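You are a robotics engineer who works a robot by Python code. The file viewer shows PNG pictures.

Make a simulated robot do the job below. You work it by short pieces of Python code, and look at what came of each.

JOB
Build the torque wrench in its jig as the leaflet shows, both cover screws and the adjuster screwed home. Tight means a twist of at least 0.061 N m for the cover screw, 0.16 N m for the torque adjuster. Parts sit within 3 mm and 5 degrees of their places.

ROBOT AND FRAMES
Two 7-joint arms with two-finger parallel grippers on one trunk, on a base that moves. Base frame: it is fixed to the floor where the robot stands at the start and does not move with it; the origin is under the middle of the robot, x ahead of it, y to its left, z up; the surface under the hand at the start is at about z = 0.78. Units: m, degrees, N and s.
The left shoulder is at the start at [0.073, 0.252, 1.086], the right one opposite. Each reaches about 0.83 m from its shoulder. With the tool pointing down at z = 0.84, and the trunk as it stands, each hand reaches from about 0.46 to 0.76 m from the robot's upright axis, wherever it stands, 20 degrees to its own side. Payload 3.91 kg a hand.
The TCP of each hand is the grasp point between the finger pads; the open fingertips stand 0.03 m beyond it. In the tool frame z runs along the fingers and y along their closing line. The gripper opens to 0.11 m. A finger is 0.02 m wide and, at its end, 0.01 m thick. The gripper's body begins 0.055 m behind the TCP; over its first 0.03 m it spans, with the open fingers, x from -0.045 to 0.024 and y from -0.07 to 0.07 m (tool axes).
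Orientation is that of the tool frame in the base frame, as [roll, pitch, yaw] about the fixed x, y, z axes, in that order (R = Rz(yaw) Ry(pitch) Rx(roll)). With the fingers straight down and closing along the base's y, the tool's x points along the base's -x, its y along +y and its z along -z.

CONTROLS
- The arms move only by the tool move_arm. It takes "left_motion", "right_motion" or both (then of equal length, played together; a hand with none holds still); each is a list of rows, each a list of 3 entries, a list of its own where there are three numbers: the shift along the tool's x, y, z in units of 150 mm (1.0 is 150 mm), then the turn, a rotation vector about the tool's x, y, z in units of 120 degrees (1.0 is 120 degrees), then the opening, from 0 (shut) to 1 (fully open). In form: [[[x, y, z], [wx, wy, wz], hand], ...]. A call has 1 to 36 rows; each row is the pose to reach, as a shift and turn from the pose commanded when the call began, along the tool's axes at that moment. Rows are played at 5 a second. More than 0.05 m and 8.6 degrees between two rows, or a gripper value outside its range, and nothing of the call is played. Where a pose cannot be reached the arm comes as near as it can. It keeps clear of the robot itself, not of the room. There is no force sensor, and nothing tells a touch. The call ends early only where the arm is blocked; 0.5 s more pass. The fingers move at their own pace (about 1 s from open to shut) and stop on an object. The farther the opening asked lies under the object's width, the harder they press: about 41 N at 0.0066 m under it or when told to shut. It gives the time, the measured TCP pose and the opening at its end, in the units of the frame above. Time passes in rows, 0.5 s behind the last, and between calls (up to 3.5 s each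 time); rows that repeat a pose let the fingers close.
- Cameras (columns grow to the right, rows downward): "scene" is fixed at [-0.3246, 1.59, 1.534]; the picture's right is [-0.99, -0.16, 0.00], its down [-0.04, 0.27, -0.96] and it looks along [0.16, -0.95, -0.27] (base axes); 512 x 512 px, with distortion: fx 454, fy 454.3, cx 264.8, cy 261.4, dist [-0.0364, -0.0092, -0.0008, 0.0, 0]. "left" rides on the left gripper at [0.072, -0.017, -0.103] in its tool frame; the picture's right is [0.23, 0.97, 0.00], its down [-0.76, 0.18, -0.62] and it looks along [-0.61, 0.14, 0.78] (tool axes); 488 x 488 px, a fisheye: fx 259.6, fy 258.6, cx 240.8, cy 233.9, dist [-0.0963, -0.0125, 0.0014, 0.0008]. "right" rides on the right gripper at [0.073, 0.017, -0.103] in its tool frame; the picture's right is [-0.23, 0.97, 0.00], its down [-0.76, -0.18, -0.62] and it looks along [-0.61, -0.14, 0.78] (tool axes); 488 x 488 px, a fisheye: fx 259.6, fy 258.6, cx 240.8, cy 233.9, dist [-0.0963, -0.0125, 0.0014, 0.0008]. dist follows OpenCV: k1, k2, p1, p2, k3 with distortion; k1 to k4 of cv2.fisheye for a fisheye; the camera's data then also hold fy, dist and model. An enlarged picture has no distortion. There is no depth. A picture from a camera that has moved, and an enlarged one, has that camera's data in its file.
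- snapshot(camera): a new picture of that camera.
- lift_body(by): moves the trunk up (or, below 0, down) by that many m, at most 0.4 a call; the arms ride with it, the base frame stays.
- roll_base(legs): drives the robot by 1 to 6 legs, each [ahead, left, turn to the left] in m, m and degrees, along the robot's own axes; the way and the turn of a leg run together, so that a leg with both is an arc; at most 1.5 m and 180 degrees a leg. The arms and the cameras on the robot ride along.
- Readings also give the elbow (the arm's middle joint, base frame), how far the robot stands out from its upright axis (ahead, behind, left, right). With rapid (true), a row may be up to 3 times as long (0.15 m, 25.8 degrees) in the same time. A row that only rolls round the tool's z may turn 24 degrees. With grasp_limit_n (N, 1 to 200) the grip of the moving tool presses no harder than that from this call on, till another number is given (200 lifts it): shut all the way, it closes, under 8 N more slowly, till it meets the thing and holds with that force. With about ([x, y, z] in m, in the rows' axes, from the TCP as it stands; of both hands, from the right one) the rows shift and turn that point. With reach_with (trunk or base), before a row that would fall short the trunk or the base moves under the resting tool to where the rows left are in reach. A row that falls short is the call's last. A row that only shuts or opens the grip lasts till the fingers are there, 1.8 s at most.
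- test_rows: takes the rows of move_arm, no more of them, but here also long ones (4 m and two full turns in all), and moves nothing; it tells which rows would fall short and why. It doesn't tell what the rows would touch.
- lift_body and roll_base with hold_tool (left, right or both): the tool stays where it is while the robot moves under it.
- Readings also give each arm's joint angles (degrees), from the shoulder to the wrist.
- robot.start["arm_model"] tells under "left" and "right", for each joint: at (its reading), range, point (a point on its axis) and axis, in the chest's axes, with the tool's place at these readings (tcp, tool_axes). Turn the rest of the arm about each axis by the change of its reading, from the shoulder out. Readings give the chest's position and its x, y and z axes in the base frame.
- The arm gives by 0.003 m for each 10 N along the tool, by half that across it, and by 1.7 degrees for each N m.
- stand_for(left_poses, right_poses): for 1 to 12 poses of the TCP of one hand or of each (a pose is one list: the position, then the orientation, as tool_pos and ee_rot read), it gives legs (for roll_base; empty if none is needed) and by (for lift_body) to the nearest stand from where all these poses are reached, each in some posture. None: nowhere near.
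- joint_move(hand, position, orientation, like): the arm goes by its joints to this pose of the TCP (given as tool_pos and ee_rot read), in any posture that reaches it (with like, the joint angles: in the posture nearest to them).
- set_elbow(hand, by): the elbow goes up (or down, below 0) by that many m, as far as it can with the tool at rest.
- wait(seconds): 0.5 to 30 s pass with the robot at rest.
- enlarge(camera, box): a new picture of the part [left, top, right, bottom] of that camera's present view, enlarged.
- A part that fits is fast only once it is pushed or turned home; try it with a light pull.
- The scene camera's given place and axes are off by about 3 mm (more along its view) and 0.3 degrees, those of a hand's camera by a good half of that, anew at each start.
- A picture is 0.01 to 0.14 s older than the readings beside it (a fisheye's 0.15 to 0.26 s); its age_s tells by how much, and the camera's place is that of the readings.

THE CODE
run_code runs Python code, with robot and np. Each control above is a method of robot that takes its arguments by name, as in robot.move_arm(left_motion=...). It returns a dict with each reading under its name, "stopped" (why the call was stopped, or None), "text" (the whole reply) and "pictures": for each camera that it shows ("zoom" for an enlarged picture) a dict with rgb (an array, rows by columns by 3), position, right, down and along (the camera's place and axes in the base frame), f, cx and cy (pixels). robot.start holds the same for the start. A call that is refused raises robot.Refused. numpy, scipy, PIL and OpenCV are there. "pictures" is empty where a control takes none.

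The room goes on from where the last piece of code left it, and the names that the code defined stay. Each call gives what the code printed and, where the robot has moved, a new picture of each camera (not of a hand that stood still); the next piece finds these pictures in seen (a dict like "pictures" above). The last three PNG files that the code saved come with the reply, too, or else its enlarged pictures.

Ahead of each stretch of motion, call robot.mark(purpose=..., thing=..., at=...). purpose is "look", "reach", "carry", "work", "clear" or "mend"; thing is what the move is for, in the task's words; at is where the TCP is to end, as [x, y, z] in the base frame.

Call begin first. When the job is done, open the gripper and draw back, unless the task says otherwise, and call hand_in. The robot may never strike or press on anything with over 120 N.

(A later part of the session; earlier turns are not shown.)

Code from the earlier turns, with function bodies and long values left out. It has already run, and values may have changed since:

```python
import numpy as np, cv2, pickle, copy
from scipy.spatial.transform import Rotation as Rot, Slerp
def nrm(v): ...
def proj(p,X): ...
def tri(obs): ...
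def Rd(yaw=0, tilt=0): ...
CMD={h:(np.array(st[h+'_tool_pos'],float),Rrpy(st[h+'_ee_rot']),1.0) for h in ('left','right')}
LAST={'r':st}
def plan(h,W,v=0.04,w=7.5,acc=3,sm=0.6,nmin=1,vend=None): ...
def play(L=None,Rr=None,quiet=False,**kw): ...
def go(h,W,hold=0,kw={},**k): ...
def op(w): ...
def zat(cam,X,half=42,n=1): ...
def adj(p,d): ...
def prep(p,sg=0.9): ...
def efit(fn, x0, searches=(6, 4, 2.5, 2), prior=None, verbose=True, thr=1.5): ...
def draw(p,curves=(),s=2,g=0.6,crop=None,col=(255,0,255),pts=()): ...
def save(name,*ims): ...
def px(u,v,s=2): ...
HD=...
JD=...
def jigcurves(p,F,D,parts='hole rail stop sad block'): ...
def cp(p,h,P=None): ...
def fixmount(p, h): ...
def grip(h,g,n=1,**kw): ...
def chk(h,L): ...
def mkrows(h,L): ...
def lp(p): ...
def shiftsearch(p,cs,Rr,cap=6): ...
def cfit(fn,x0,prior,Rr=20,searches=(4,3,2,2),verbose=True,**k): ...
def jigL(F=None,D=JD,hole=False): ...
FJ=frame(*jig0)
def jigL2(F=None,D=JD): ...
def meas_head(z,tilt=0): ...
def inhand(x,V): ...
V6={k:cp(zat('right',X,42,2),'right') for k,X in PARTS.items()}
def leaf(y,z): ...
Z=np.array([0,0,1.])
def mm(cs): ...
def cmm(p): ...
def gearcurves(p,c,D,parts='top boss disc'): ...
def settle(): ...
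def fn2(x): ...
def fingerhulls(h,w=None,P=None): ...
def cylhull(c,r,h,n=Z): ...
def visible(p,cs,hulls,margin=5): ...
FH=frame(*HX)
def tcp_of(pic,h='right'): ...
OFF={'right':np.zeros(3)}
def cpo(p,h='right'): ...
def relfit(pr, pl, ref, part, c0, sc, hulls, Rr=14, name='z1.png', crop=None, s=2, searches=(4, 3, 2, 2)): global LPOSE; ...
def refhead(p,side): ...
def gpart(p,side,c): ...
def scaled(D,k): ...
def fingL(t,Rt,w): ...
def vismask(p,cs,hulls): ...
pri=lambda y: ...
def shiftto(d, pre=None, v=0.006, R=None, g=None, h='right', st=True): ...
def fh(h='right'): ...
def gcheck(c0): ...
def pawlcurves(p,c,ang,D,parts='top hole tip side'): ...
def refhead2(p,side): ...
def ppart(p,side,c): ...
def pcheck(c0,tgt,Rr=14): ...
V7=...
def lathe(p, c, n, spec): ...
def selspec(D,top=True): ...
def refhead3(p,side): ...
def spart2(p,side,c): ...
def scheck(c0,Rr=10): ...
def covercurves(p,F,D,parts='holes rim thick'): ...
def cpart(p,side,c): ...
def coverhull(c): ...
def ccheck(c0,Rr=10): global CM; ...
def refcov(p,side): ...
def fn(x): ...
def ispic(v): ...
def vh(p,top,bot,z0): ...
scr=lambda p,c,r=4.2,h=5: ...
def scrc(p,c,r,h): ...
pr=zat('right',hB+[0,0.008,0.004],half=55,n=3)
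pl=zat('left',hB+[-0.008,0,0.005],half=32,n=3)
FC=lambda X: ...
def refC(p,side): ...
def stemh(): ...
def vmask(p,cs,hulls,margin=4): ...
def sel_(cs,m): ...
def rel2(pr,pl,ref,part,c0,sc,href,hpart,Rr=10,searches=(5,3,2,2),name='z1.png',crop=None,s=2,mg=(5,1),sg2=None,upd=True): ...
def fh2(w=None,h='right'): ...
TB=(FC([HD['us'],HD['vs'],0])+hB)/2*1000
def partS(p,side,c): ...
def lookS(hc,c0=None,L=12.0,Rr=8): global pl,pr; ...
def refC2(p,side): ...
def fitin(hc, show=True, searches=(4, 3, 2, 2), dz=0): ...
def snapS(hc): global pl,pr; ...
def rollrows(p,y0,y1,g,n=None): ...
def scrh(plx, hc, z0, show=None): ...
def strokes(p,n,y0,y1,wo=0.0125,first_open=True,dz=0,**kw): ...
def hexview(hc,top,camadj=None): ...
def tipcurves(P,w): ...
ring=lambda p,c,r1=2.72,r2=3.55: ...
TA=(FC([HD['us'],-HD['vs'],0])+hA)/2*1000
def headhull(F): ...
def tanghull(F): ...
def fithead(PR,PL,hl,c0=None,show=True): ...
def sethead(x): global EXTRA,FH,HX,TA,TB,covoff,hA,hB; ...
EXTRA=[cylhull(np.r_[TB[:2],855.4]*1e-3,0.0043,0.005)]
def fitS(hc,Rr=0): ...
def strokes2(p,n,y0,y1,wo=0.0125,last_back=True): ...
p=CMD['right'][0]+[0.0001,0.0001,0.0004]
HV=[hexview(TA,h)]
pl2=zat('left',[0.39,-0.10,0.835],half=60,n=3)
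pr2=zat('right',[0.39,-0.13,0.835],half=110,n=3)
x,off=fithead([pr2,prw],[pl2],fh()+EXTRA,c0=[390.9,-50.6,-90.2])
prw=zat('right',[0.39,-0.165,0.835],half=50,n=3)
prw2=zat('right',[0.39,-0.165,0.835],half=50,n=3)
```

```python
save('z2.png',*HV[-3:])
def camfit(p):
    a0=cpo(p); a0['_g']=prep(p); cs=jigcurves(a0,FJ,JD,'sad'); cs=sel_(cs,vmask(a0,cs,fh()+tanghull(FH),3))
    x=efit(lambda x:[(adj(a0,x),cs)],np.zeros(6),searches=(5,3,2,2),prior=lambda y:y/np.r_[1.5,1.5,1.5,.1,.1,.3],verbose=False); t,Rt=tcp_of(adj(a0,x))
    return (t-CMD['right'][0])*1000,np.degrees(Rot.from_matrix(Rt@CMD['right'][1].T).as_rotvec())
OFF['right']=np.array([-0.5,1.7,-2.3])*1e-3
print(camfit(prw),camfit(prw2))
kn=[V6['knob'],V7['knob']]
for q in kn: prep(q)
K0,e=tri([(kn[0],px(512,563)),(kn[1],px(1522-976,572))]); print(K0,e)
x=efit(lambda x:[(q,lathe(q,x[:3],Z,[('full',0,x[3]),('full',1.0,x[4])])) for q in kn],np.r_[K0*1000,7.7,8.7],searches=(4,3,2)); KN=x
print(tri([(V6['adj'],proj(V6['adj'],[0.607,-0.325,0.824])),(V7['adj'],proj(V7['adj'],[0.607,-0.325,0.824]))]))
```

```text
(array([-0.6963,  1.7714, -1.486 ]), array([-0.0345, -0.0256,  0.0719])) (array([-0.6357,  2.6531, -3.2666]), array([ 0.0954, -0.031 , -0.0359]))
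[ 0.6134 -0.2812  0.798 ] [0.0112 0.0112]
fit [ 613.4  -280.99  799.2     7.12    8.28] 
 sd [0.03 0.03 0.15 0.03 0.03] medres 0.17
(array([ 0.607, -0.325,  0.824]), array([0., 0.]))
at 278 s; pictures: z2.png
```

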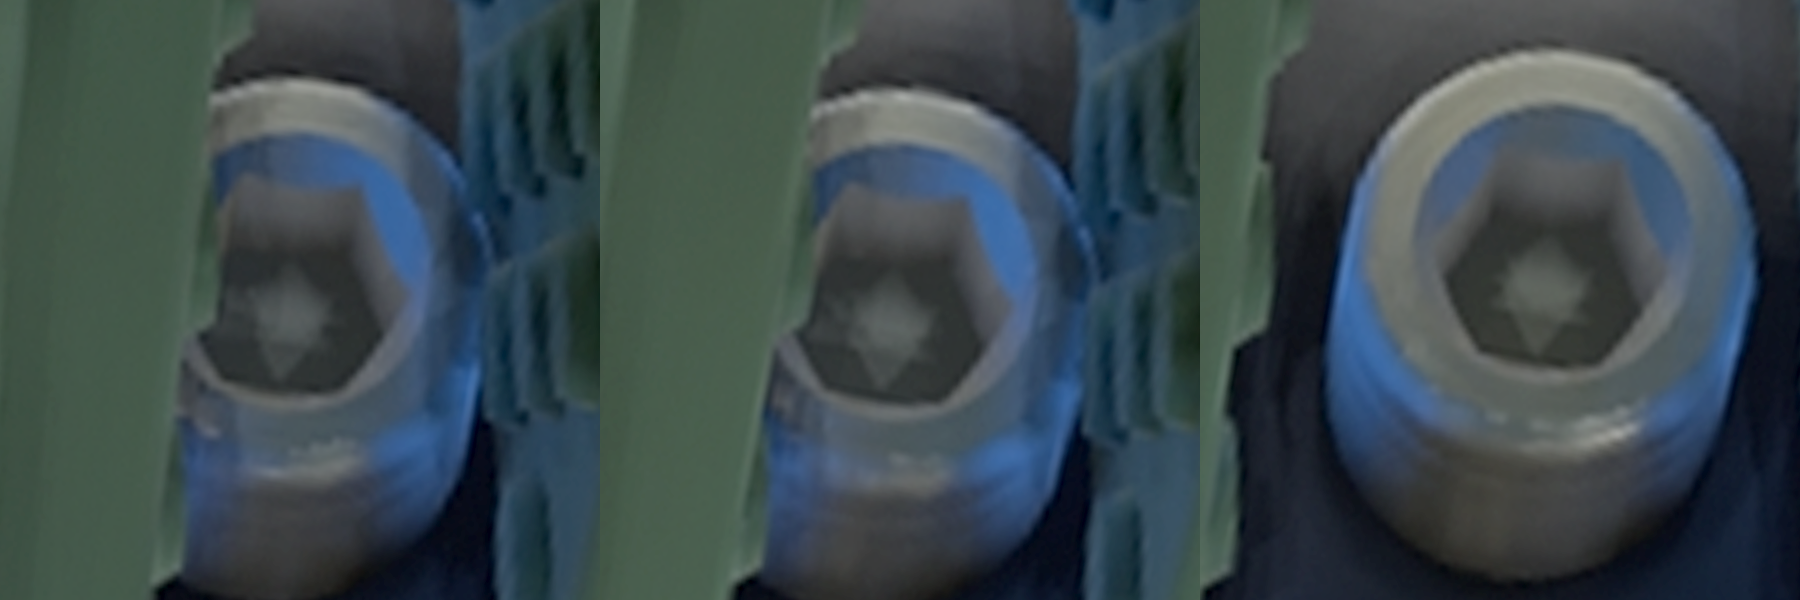

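```python
OFF['right']=np.array([-0.2,1.8,-2.7])*1e-3
p0=CMD['right'][0]; Rp=Rd(90); tgt=np.array([0.6125,-0.2815,0.840])
robot.mark(purpose='reach',thing='red knob',at=list(tgt))
W=[(p0+[0,0,0.016],Rd(1.8),op(0.012),0.015),(p0+[0.015,-0.02,0.032],Rd(10),op(0.014),0.03),(np.array([0.53,-0.235,0.905]),Rd(65),op(0.028),0.045),(tgt+[-0.003,0.002,0.024],Rp,op(0.028),0.04),(tgt,Rp,op(0.028),0.015)]
L=plan('right',W,sm=0.4); chk('right',L); play(None,L); settle()
s1=cp(zat('right',[0.6125,-0.2815,0.797],half=34,n=3),'right'); sl=lp(zat('left',[0.6125,-0.2815,0.803],half=22,n=3))
tb1=cp(zat('right',[0.606,-0.43,0.803],half=34,n=3),'right'); tbl=lp(zat('left',[0.606,-0.42,0.803],half=16,n=5))
save('z1.png',draw(s1,lathe(s1,[612.5,-281.5,798],Z,[('full',0,7.12),('full',1,8.28)]),s=2),draw(sl,s=2))
save('z2.png',draw(tb1,s=2),draw(tbl,s=2))
```

```text
right t=281.5 [ 0.613  -0.2806  0.8398] [-179.9, 0.0, -90.3] err mm [ 0.5  0.9 -0.2] deg [-0.  -0.1 -0.3] w 0.0281 q [111  39 -83  75  82 -88 -54]
at 282 s; pictures: scene, right, z1.png, z2.png
```

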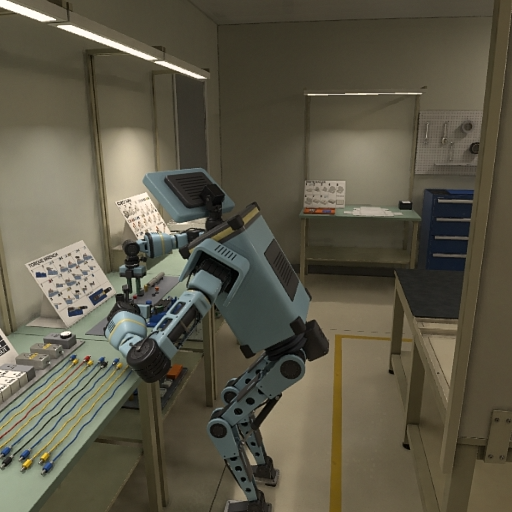

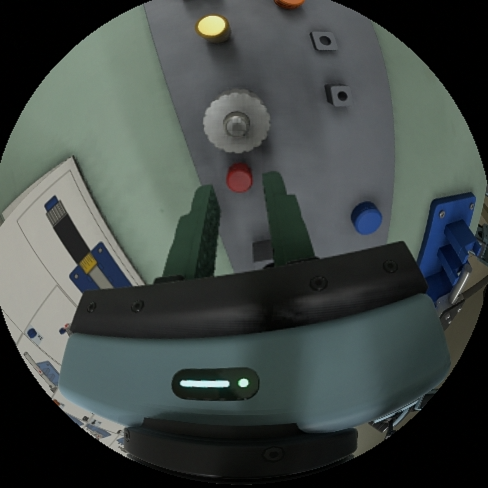

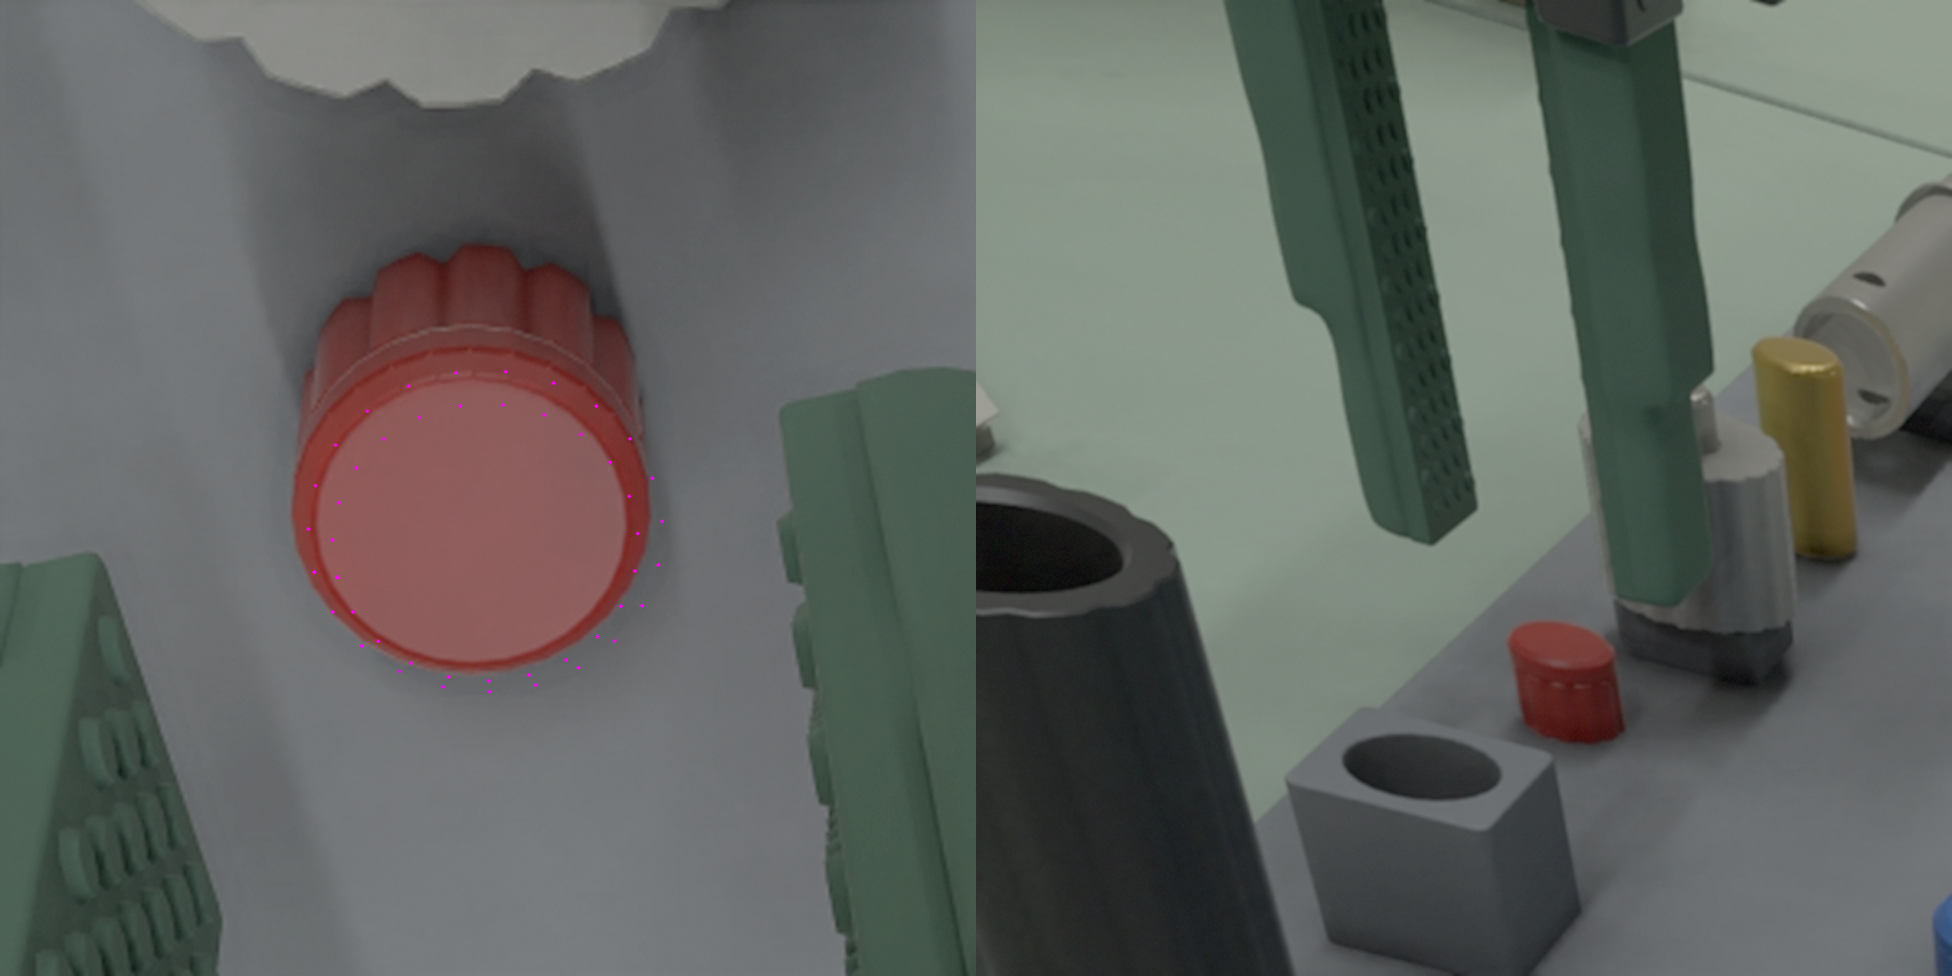

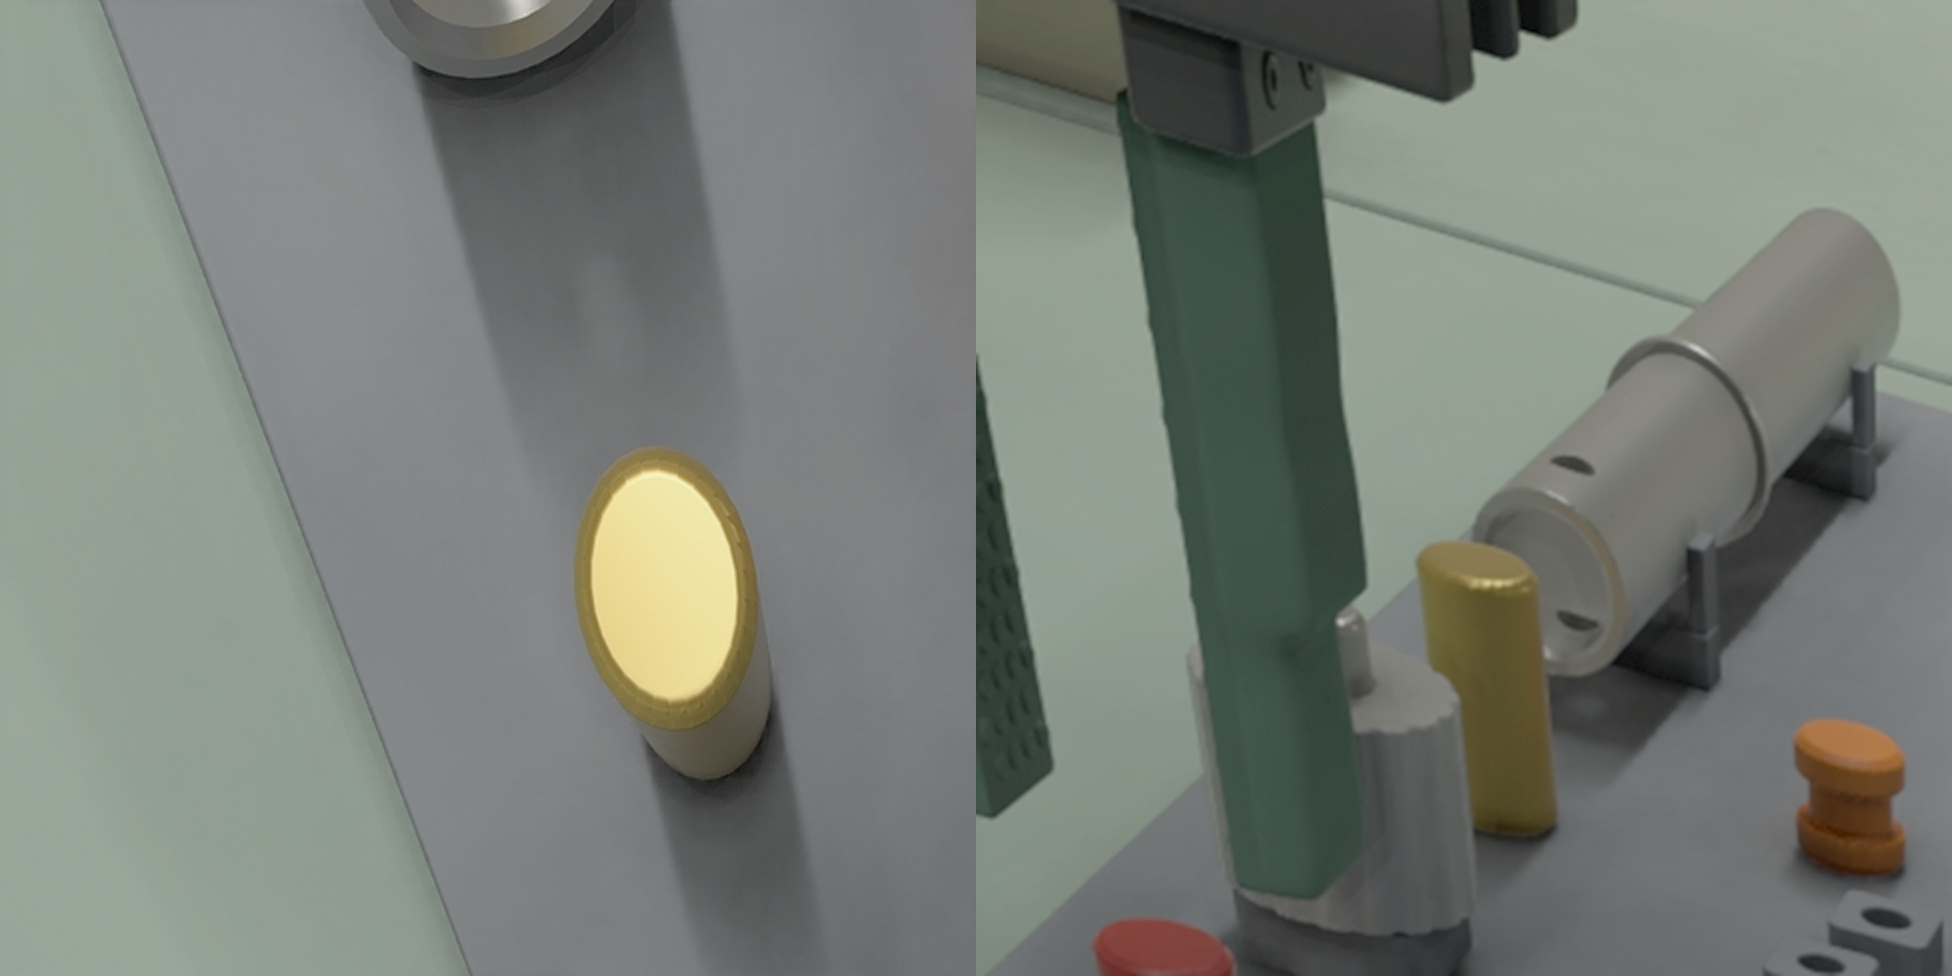

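```python
def alignL(sl,X,uv):
    q=dict(sl); d=uv-proj(sl,X); q['cx']=sl['cx']+d[0]; q['cy']=sl['cy']+d[1]; return q
P=CMD['right']; w=LAST['r']['right_gripper_width']
sh=alignL(sl,P[0]+P[1]@[-0.01,-(w/2+0.0005),0.03],px(1431-976,545))
K,e=tri([(s1,px(471,521)),(sh,px(1562-976,645))]); print(K*1000,e)
prep(s1)
kn=lambda p,c,r1,r2,h,r3: lathe(p,c,Z,[('full',0,r1),('full',1.2,r2,32)])
x=efit(lambda x:[(s1,kn(s1,[x[0],x[1],K[2]*1000],x[2],x[3],0,0))],[K[0]*1000,K[1]*1000,7.3,8.4],searches=(4,3,2)); cK=np.r_[x[:2],K[2]*1000]
save('z1.png',draw(s1,kn(s1,cK,x[2],x[3],0,0)+lathe(s1,cK,Z,[('near',14,8.6,80)]),s=2),draw(sh,tipcurves(P,w)+lathe(sh,cK,Z,[('full',0,x[2]),('near',14,8.6,80)]),s=4,crop=(cK*1e-3+[0,0,0.005],120)))
```

```text
[ 612.9997 -281.8412  795.8196] [0.1006 0.1006]
fit [ 613.16 -281.6     7.26    8.48] 
 sd [0.02 0.03 0.02 0.03] medres 0.19
at 282 s; pictures: z1.png
```

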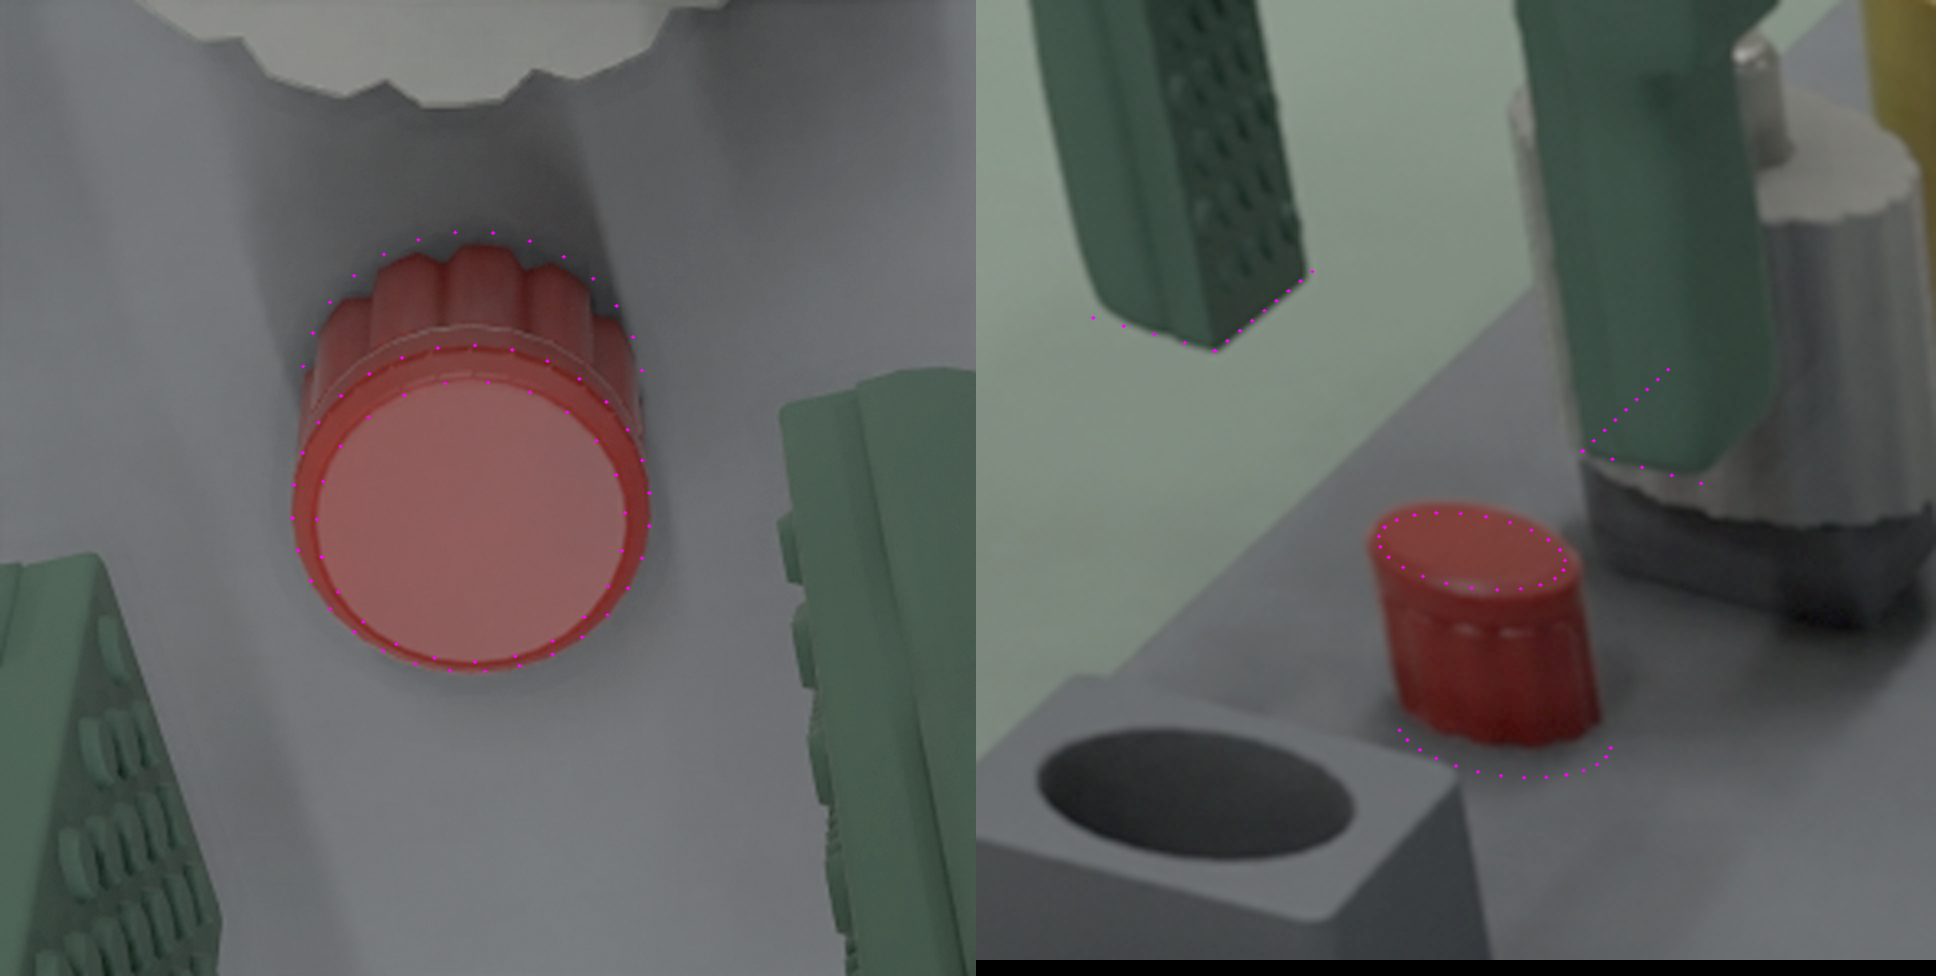

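```python
tgt=np.array([0.6131,-0.2815,0.8200])
go('right',[(np.r_[tgt[:2],0.830],Rp,op(0.025),0.012),(tgt,Rp,op(0.022),0.008)],sm=0.3)
grip('right',0,grasp_limit_n=40)
stem=FH([HD['usel'],0,13]); print(stem)
p0=CMD['right'][0]; Rs=Rd(90); t2=np.r_[stem[:2]-OFF['right'][:2],stem[2]+0.0027+0.004+0.012+0.024]
robot.mark(purpose='carry',thing='red knob',at=list(t2))
W=[(p0+[0,0,0.020],Rp,0,0.02),(p0+[-0.02,0.012,0.065],Rp,0,0.04),(np.r_[0.49,-0.18,0.918],Rs,0,0.045),(t2+[0.004,-0.004,0.014],Rs,0,0.04),(t2,Rs,0,0.012)]
L=plan('right',W,sm=0.4); chk('right',L); play(None,L); settle()
EXTRA=[cylhull(np.r_[T[:2],855.4]*1e-3,0.0043,0.005) for T in (TA,TB)]
def snapK():
    global pr,pl
    pr=zat('right',stem+[0,-0.012,0.0],half=62,n=3); pl=zat('left',stem+[0,0,0.0],half=32,n=3)
snapK()
def partK(p,side,c):
    n=nrm([np.radians(c[4]),np.radians(c[5]),1])
    if side=='right': return lathe(p,c[:3],n,[('full',0,7.26,32),('full',1.2,8.48,32)])
    return lathe(p,c[:3],n,[('far',0.3,7.6,50),('near',c[3],8.4,60)])
c0=np.r_[(CMD['right'][0]+OFF['right'])*1000+[0,0,-23.8],12,0,0]
a=cpo(pr); l=lp(pl)
save('z1.png',draw(a,visible(a,refC(a,'right'),fh2()+stemh()+EXTRA)+partK(a,'right',c0)),draw(l,visible(l,refC(l,'left'),fh2()+stemh()+EXTRA)+partK(l,'left',c0)))
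```

```text
right t=283.1 [ 0.6135 -0.2814  0.8202] [-179.9, 0.1, -90.0] err mm [0.4 0.1 0.2] deg [ 0.1 -0.1 -0. ] w 0.0231 q [109  38 -84  74  81 -86 -55]
right t=283.7 [ 0.6129 -0.2812  0.8192] [-179.9, 0.1, -90.0] err mm [-0.2  0.3 -0.8] deg [ 0.1 -0.1 -0. ] w 0.0158 q [109  39 -84  74  81 -86 -54]
[ 0.3905 -0.0926  0.8595]
right t=286.6 [ 0.3919 -0.0942  0.9024] [180.0, 0.1, -90.0] err mm [1.2 0.2 0.2] deg [0.1 0.  0. ] w 0.0158 q [114  32 -82 124  88 -96   2]
at 287 s; pictures: scene, right, z1.png
```

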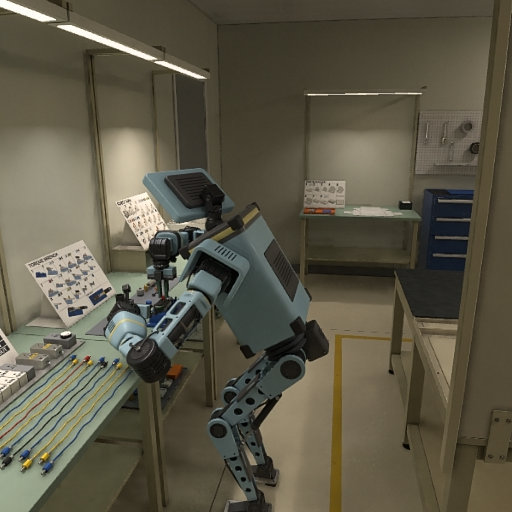

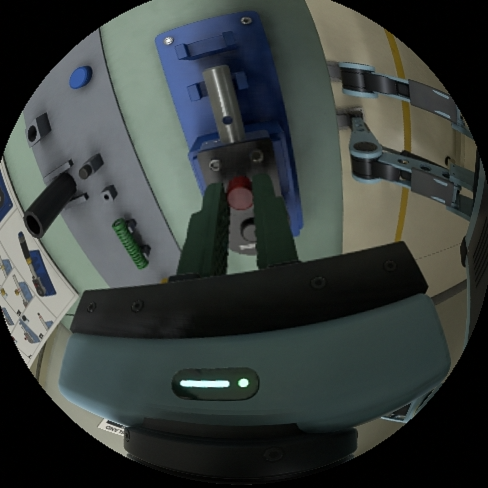

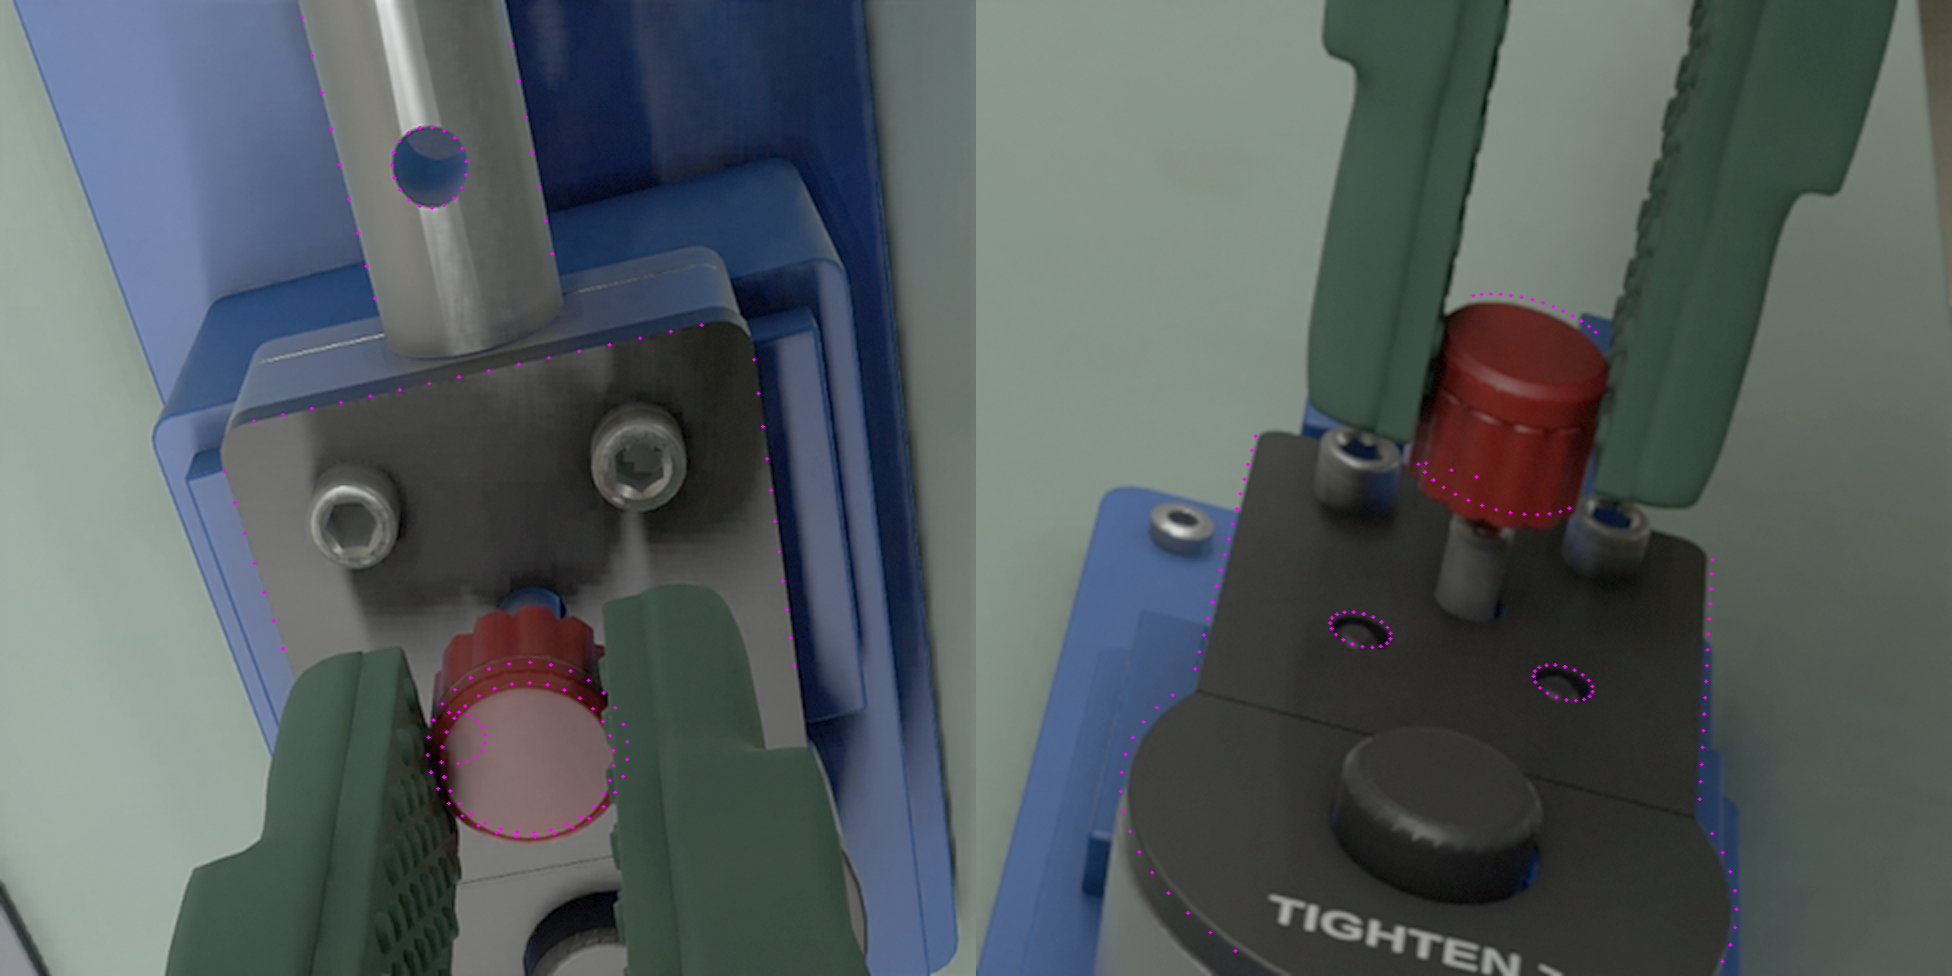

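```python
def partK(p,side,c):
    n=nrm([np.radians(c[4]),np.radians(c[5]),1]); sb=np.r_[stem[:2]*1000+c[6:8],850.5]
    if side=='right': return lathe(p,c[:3],n,[('full',0,7.26,32),('full',1.2,8.48,32)])
    cs=lathe(p,c[:3],n,[('far',0.3,7.6,50),('near',c[3],8.3,60)])
    if KV>3: cs+=lathe(p,sb+[0,0,KV],Z,[('sil',0,3.0,KV-1)])
    return cs
def fitK(Rr=0):
    global KV
    c0=np.r_[(CMD['right'][0]+OFF['right'])*1000+[0,0.3,-23.8],12,0,0,0,0]; KV=min(7,c0[2]-12-850.5-5)
    x=rel2(pr,pl,refC,partK,c0,[2,2,1.0,0.3,1,1,0.5,0.1],fh2()+stemh()+EXTRA+[cylhull(c0[:3]*1e-3,0.0088,0.012)],fh2(),Rr=Rr,searches=(6,4,2,2),crop=(stem+[0,0.0,0.005],160),s=3)
    n=nrm([np.radians(x[4]),np.radians(x[5]),1]); tip=x[:3]-n*x[3]; print('bottom-stemtop',(tip-stem*1000).round(2),'stem off',x[6:8].round(2)); return x,tip
xk,tip=fitK()
```

```text
part [390.73 -92.26 875.83  12.78   0.02   0.59   0.21  -0.  ] adjL [-0.2   1.41 -4.23 -0.03  0.03  0.04]
tcp-cmd [ 0.    1.93 -3.14] rot [ 0.01  0.01 -0.09] part in tool [-0.2  -0.05 23.24]
bottom-stemtop [0.25 0.2  3.54] stem off [ 0.21 -0.  ]
at 287 s; pictures: z1.png
```

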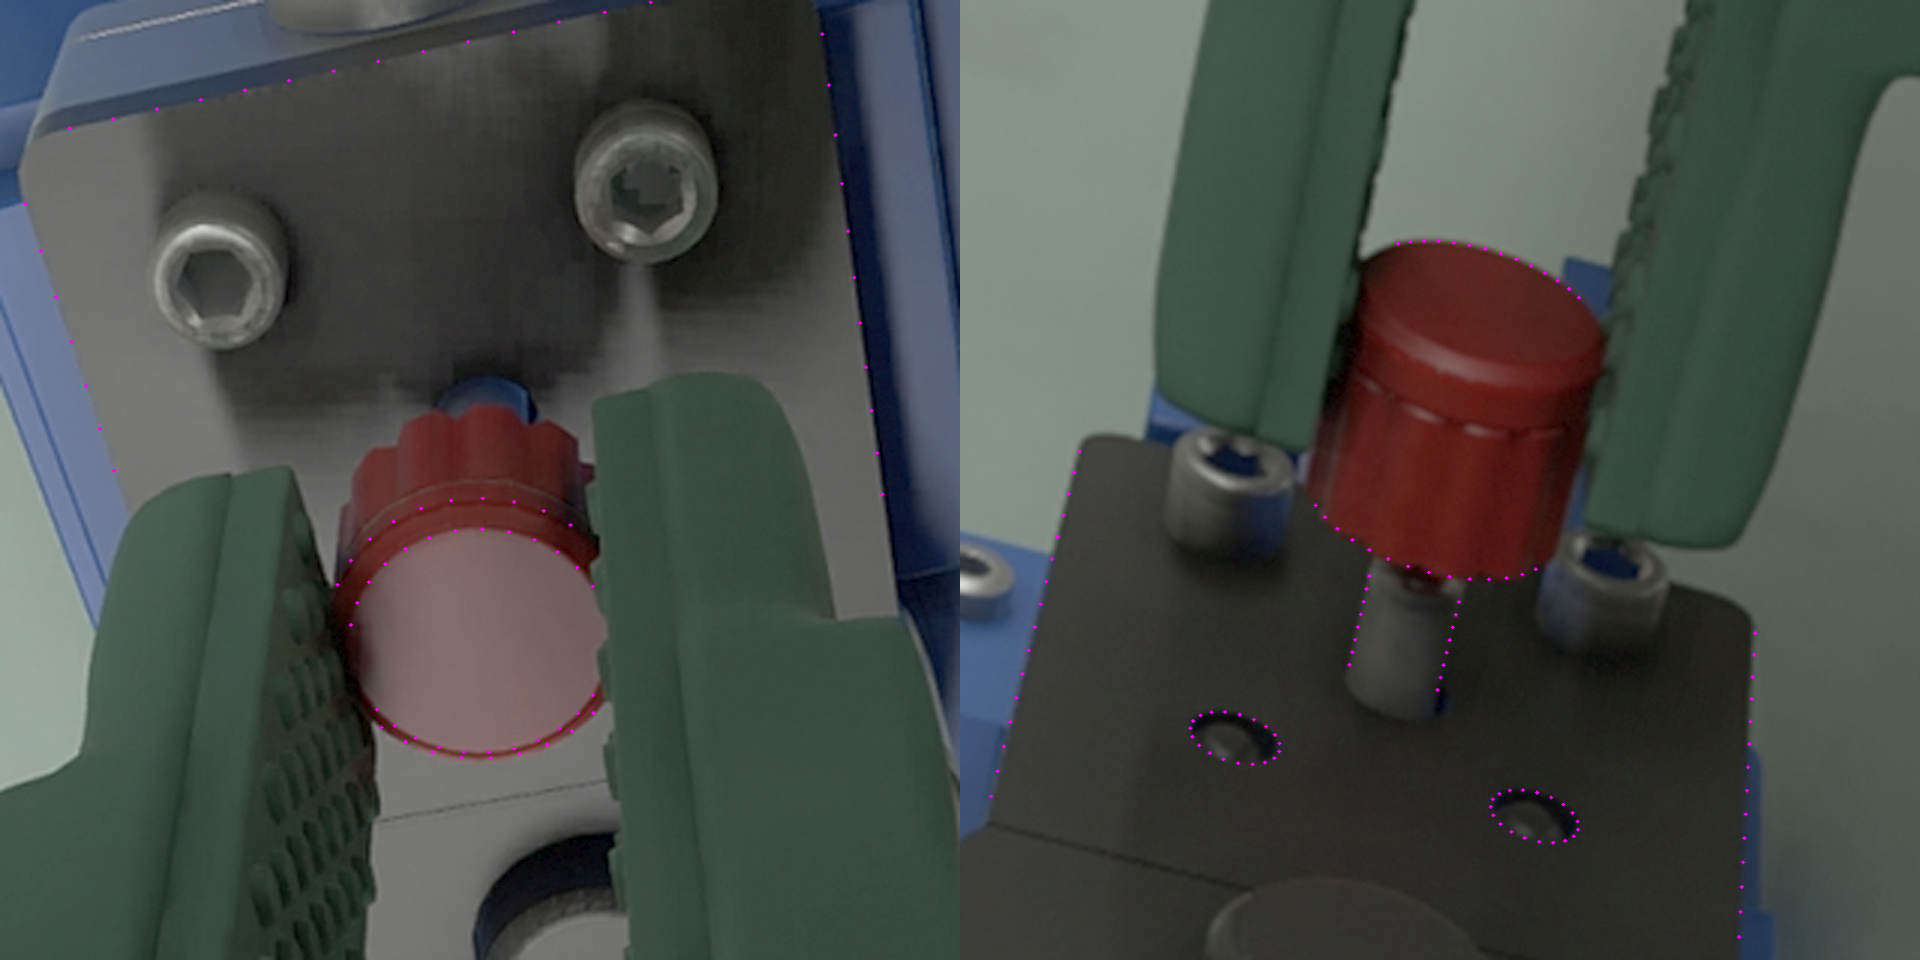

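```python
robot.mark(purpose='work',thing='red knob',at=list(CMD['right'][0]+[0,0,-0.013]))
shiftto([0,-0.1,-8.0],v=0.0025)
snapK(); xk,tip=fitK()
```

```text
right t=288.6 [ 0.3907 -0.0931  0.8926] [-179.9, 0.1, -90.0] err mm [ 0.   1.4 -1.6] deg [ 0.1 -0.1 -0. ] w 0.0158 q [114  32 -83 124  87 -96   2]
part [390.95 -92.41 868.03  12.75   0.01   0.56  -0.    -0.  ] adjL [-0.2   1.45 -4.23 -0.03  0.03  0.03]
tcp-cmd [ 0.27  1.92 -3.14] rot [ 0.    0.   -0.09] part in tool [-0.16 -0.   23.03]
bottom-stemtop [ 0.47  0.06 -4.21] stem off [-0. -0.]
at 289 s; pictures: scene, right, z1.png
```

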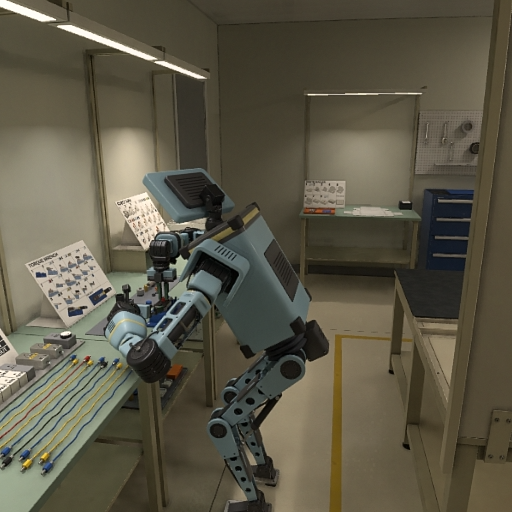

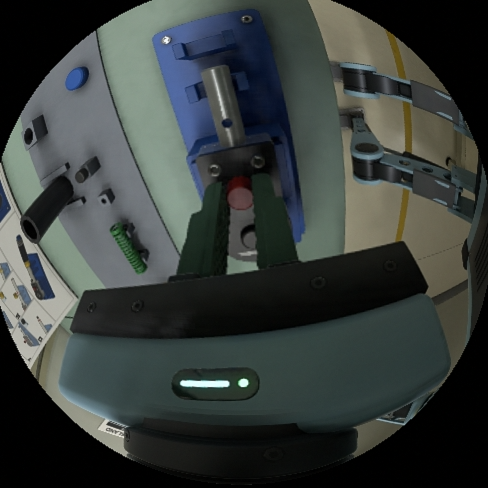

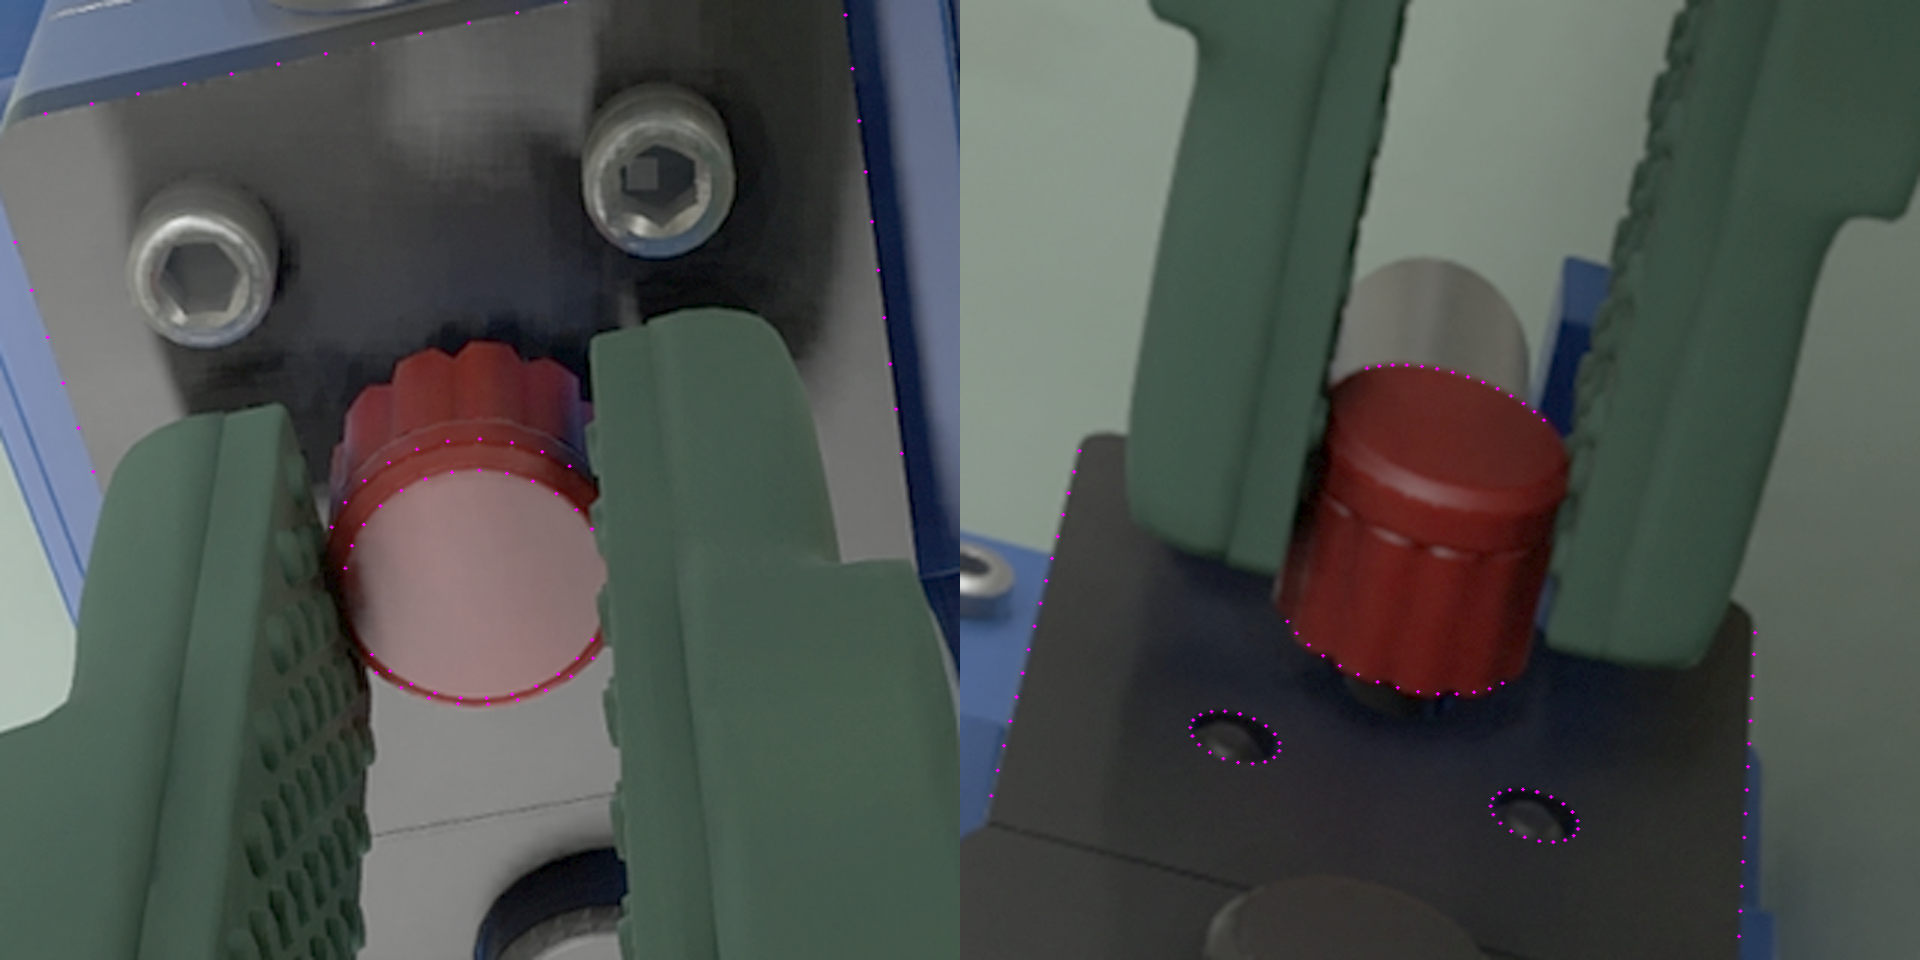

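```python
def fitK(Rr=0,zb=None):
    global KV
    c0=np.r_[(CMD['right'][0]+OFF['right'])*1000+[0,0.2,-23.1],12.76,0,0.5,0,0]; KV=0
    if zb is not None:
        dz=850.5+zb+12.76-c0[2]; OFF['right']=OFF['right']+[0,0,dz*1e-3]; c0[2]+=dz
    x=rel2(pr,pl,refC,partK,c0,[2,2,1.0,0.05,1,1,0.5,0.1],fh2()+stemh()+EXTRA+[cylhull(c0[:3]*1e-3,0.0088,0.012)],fh2(),Rr=Rr,searches=(6,4,2,2),crop=(stem+[0,0.0,0.0],160),s=3)
    n=nrm([np.radians(x[4]),np.radians(x[5]),1]); tip=x[:3]-n*x[3]; print('bottom over cover',(tip-stem*1000+[0,0,9]).round(2)); return x,tip
shiftto([-0.1,0,-7.0],v=0.002)
snapK(); xk,tip=fitK(zb=1.2)
```

```text
right t=290.5 [ 0.3904 -0.0947  0.8897] [-179.9, 0.1, -90.0] err mm [-0.2 -0.2  2.5] deg [ 0.1 -0.1 -0. ] w 0.0158 q [113  32 -83 124  86 -96   2]
part [390.66 -92.46 864.03  12.77  -0.05   0.54   0.     0.  ] adjL [ 0.08  1.46 -4.09 -0.03  0.04  0.03]
tcp-cmd [ 0.09  1.87 -0.13] rot [-0.    0.01 -0.06] part in tool [-0.17  0.01 23.04]
bottom over cover [0.19 0.02 0.76]
at 291 s; pictures: scene, right, z1.png
```

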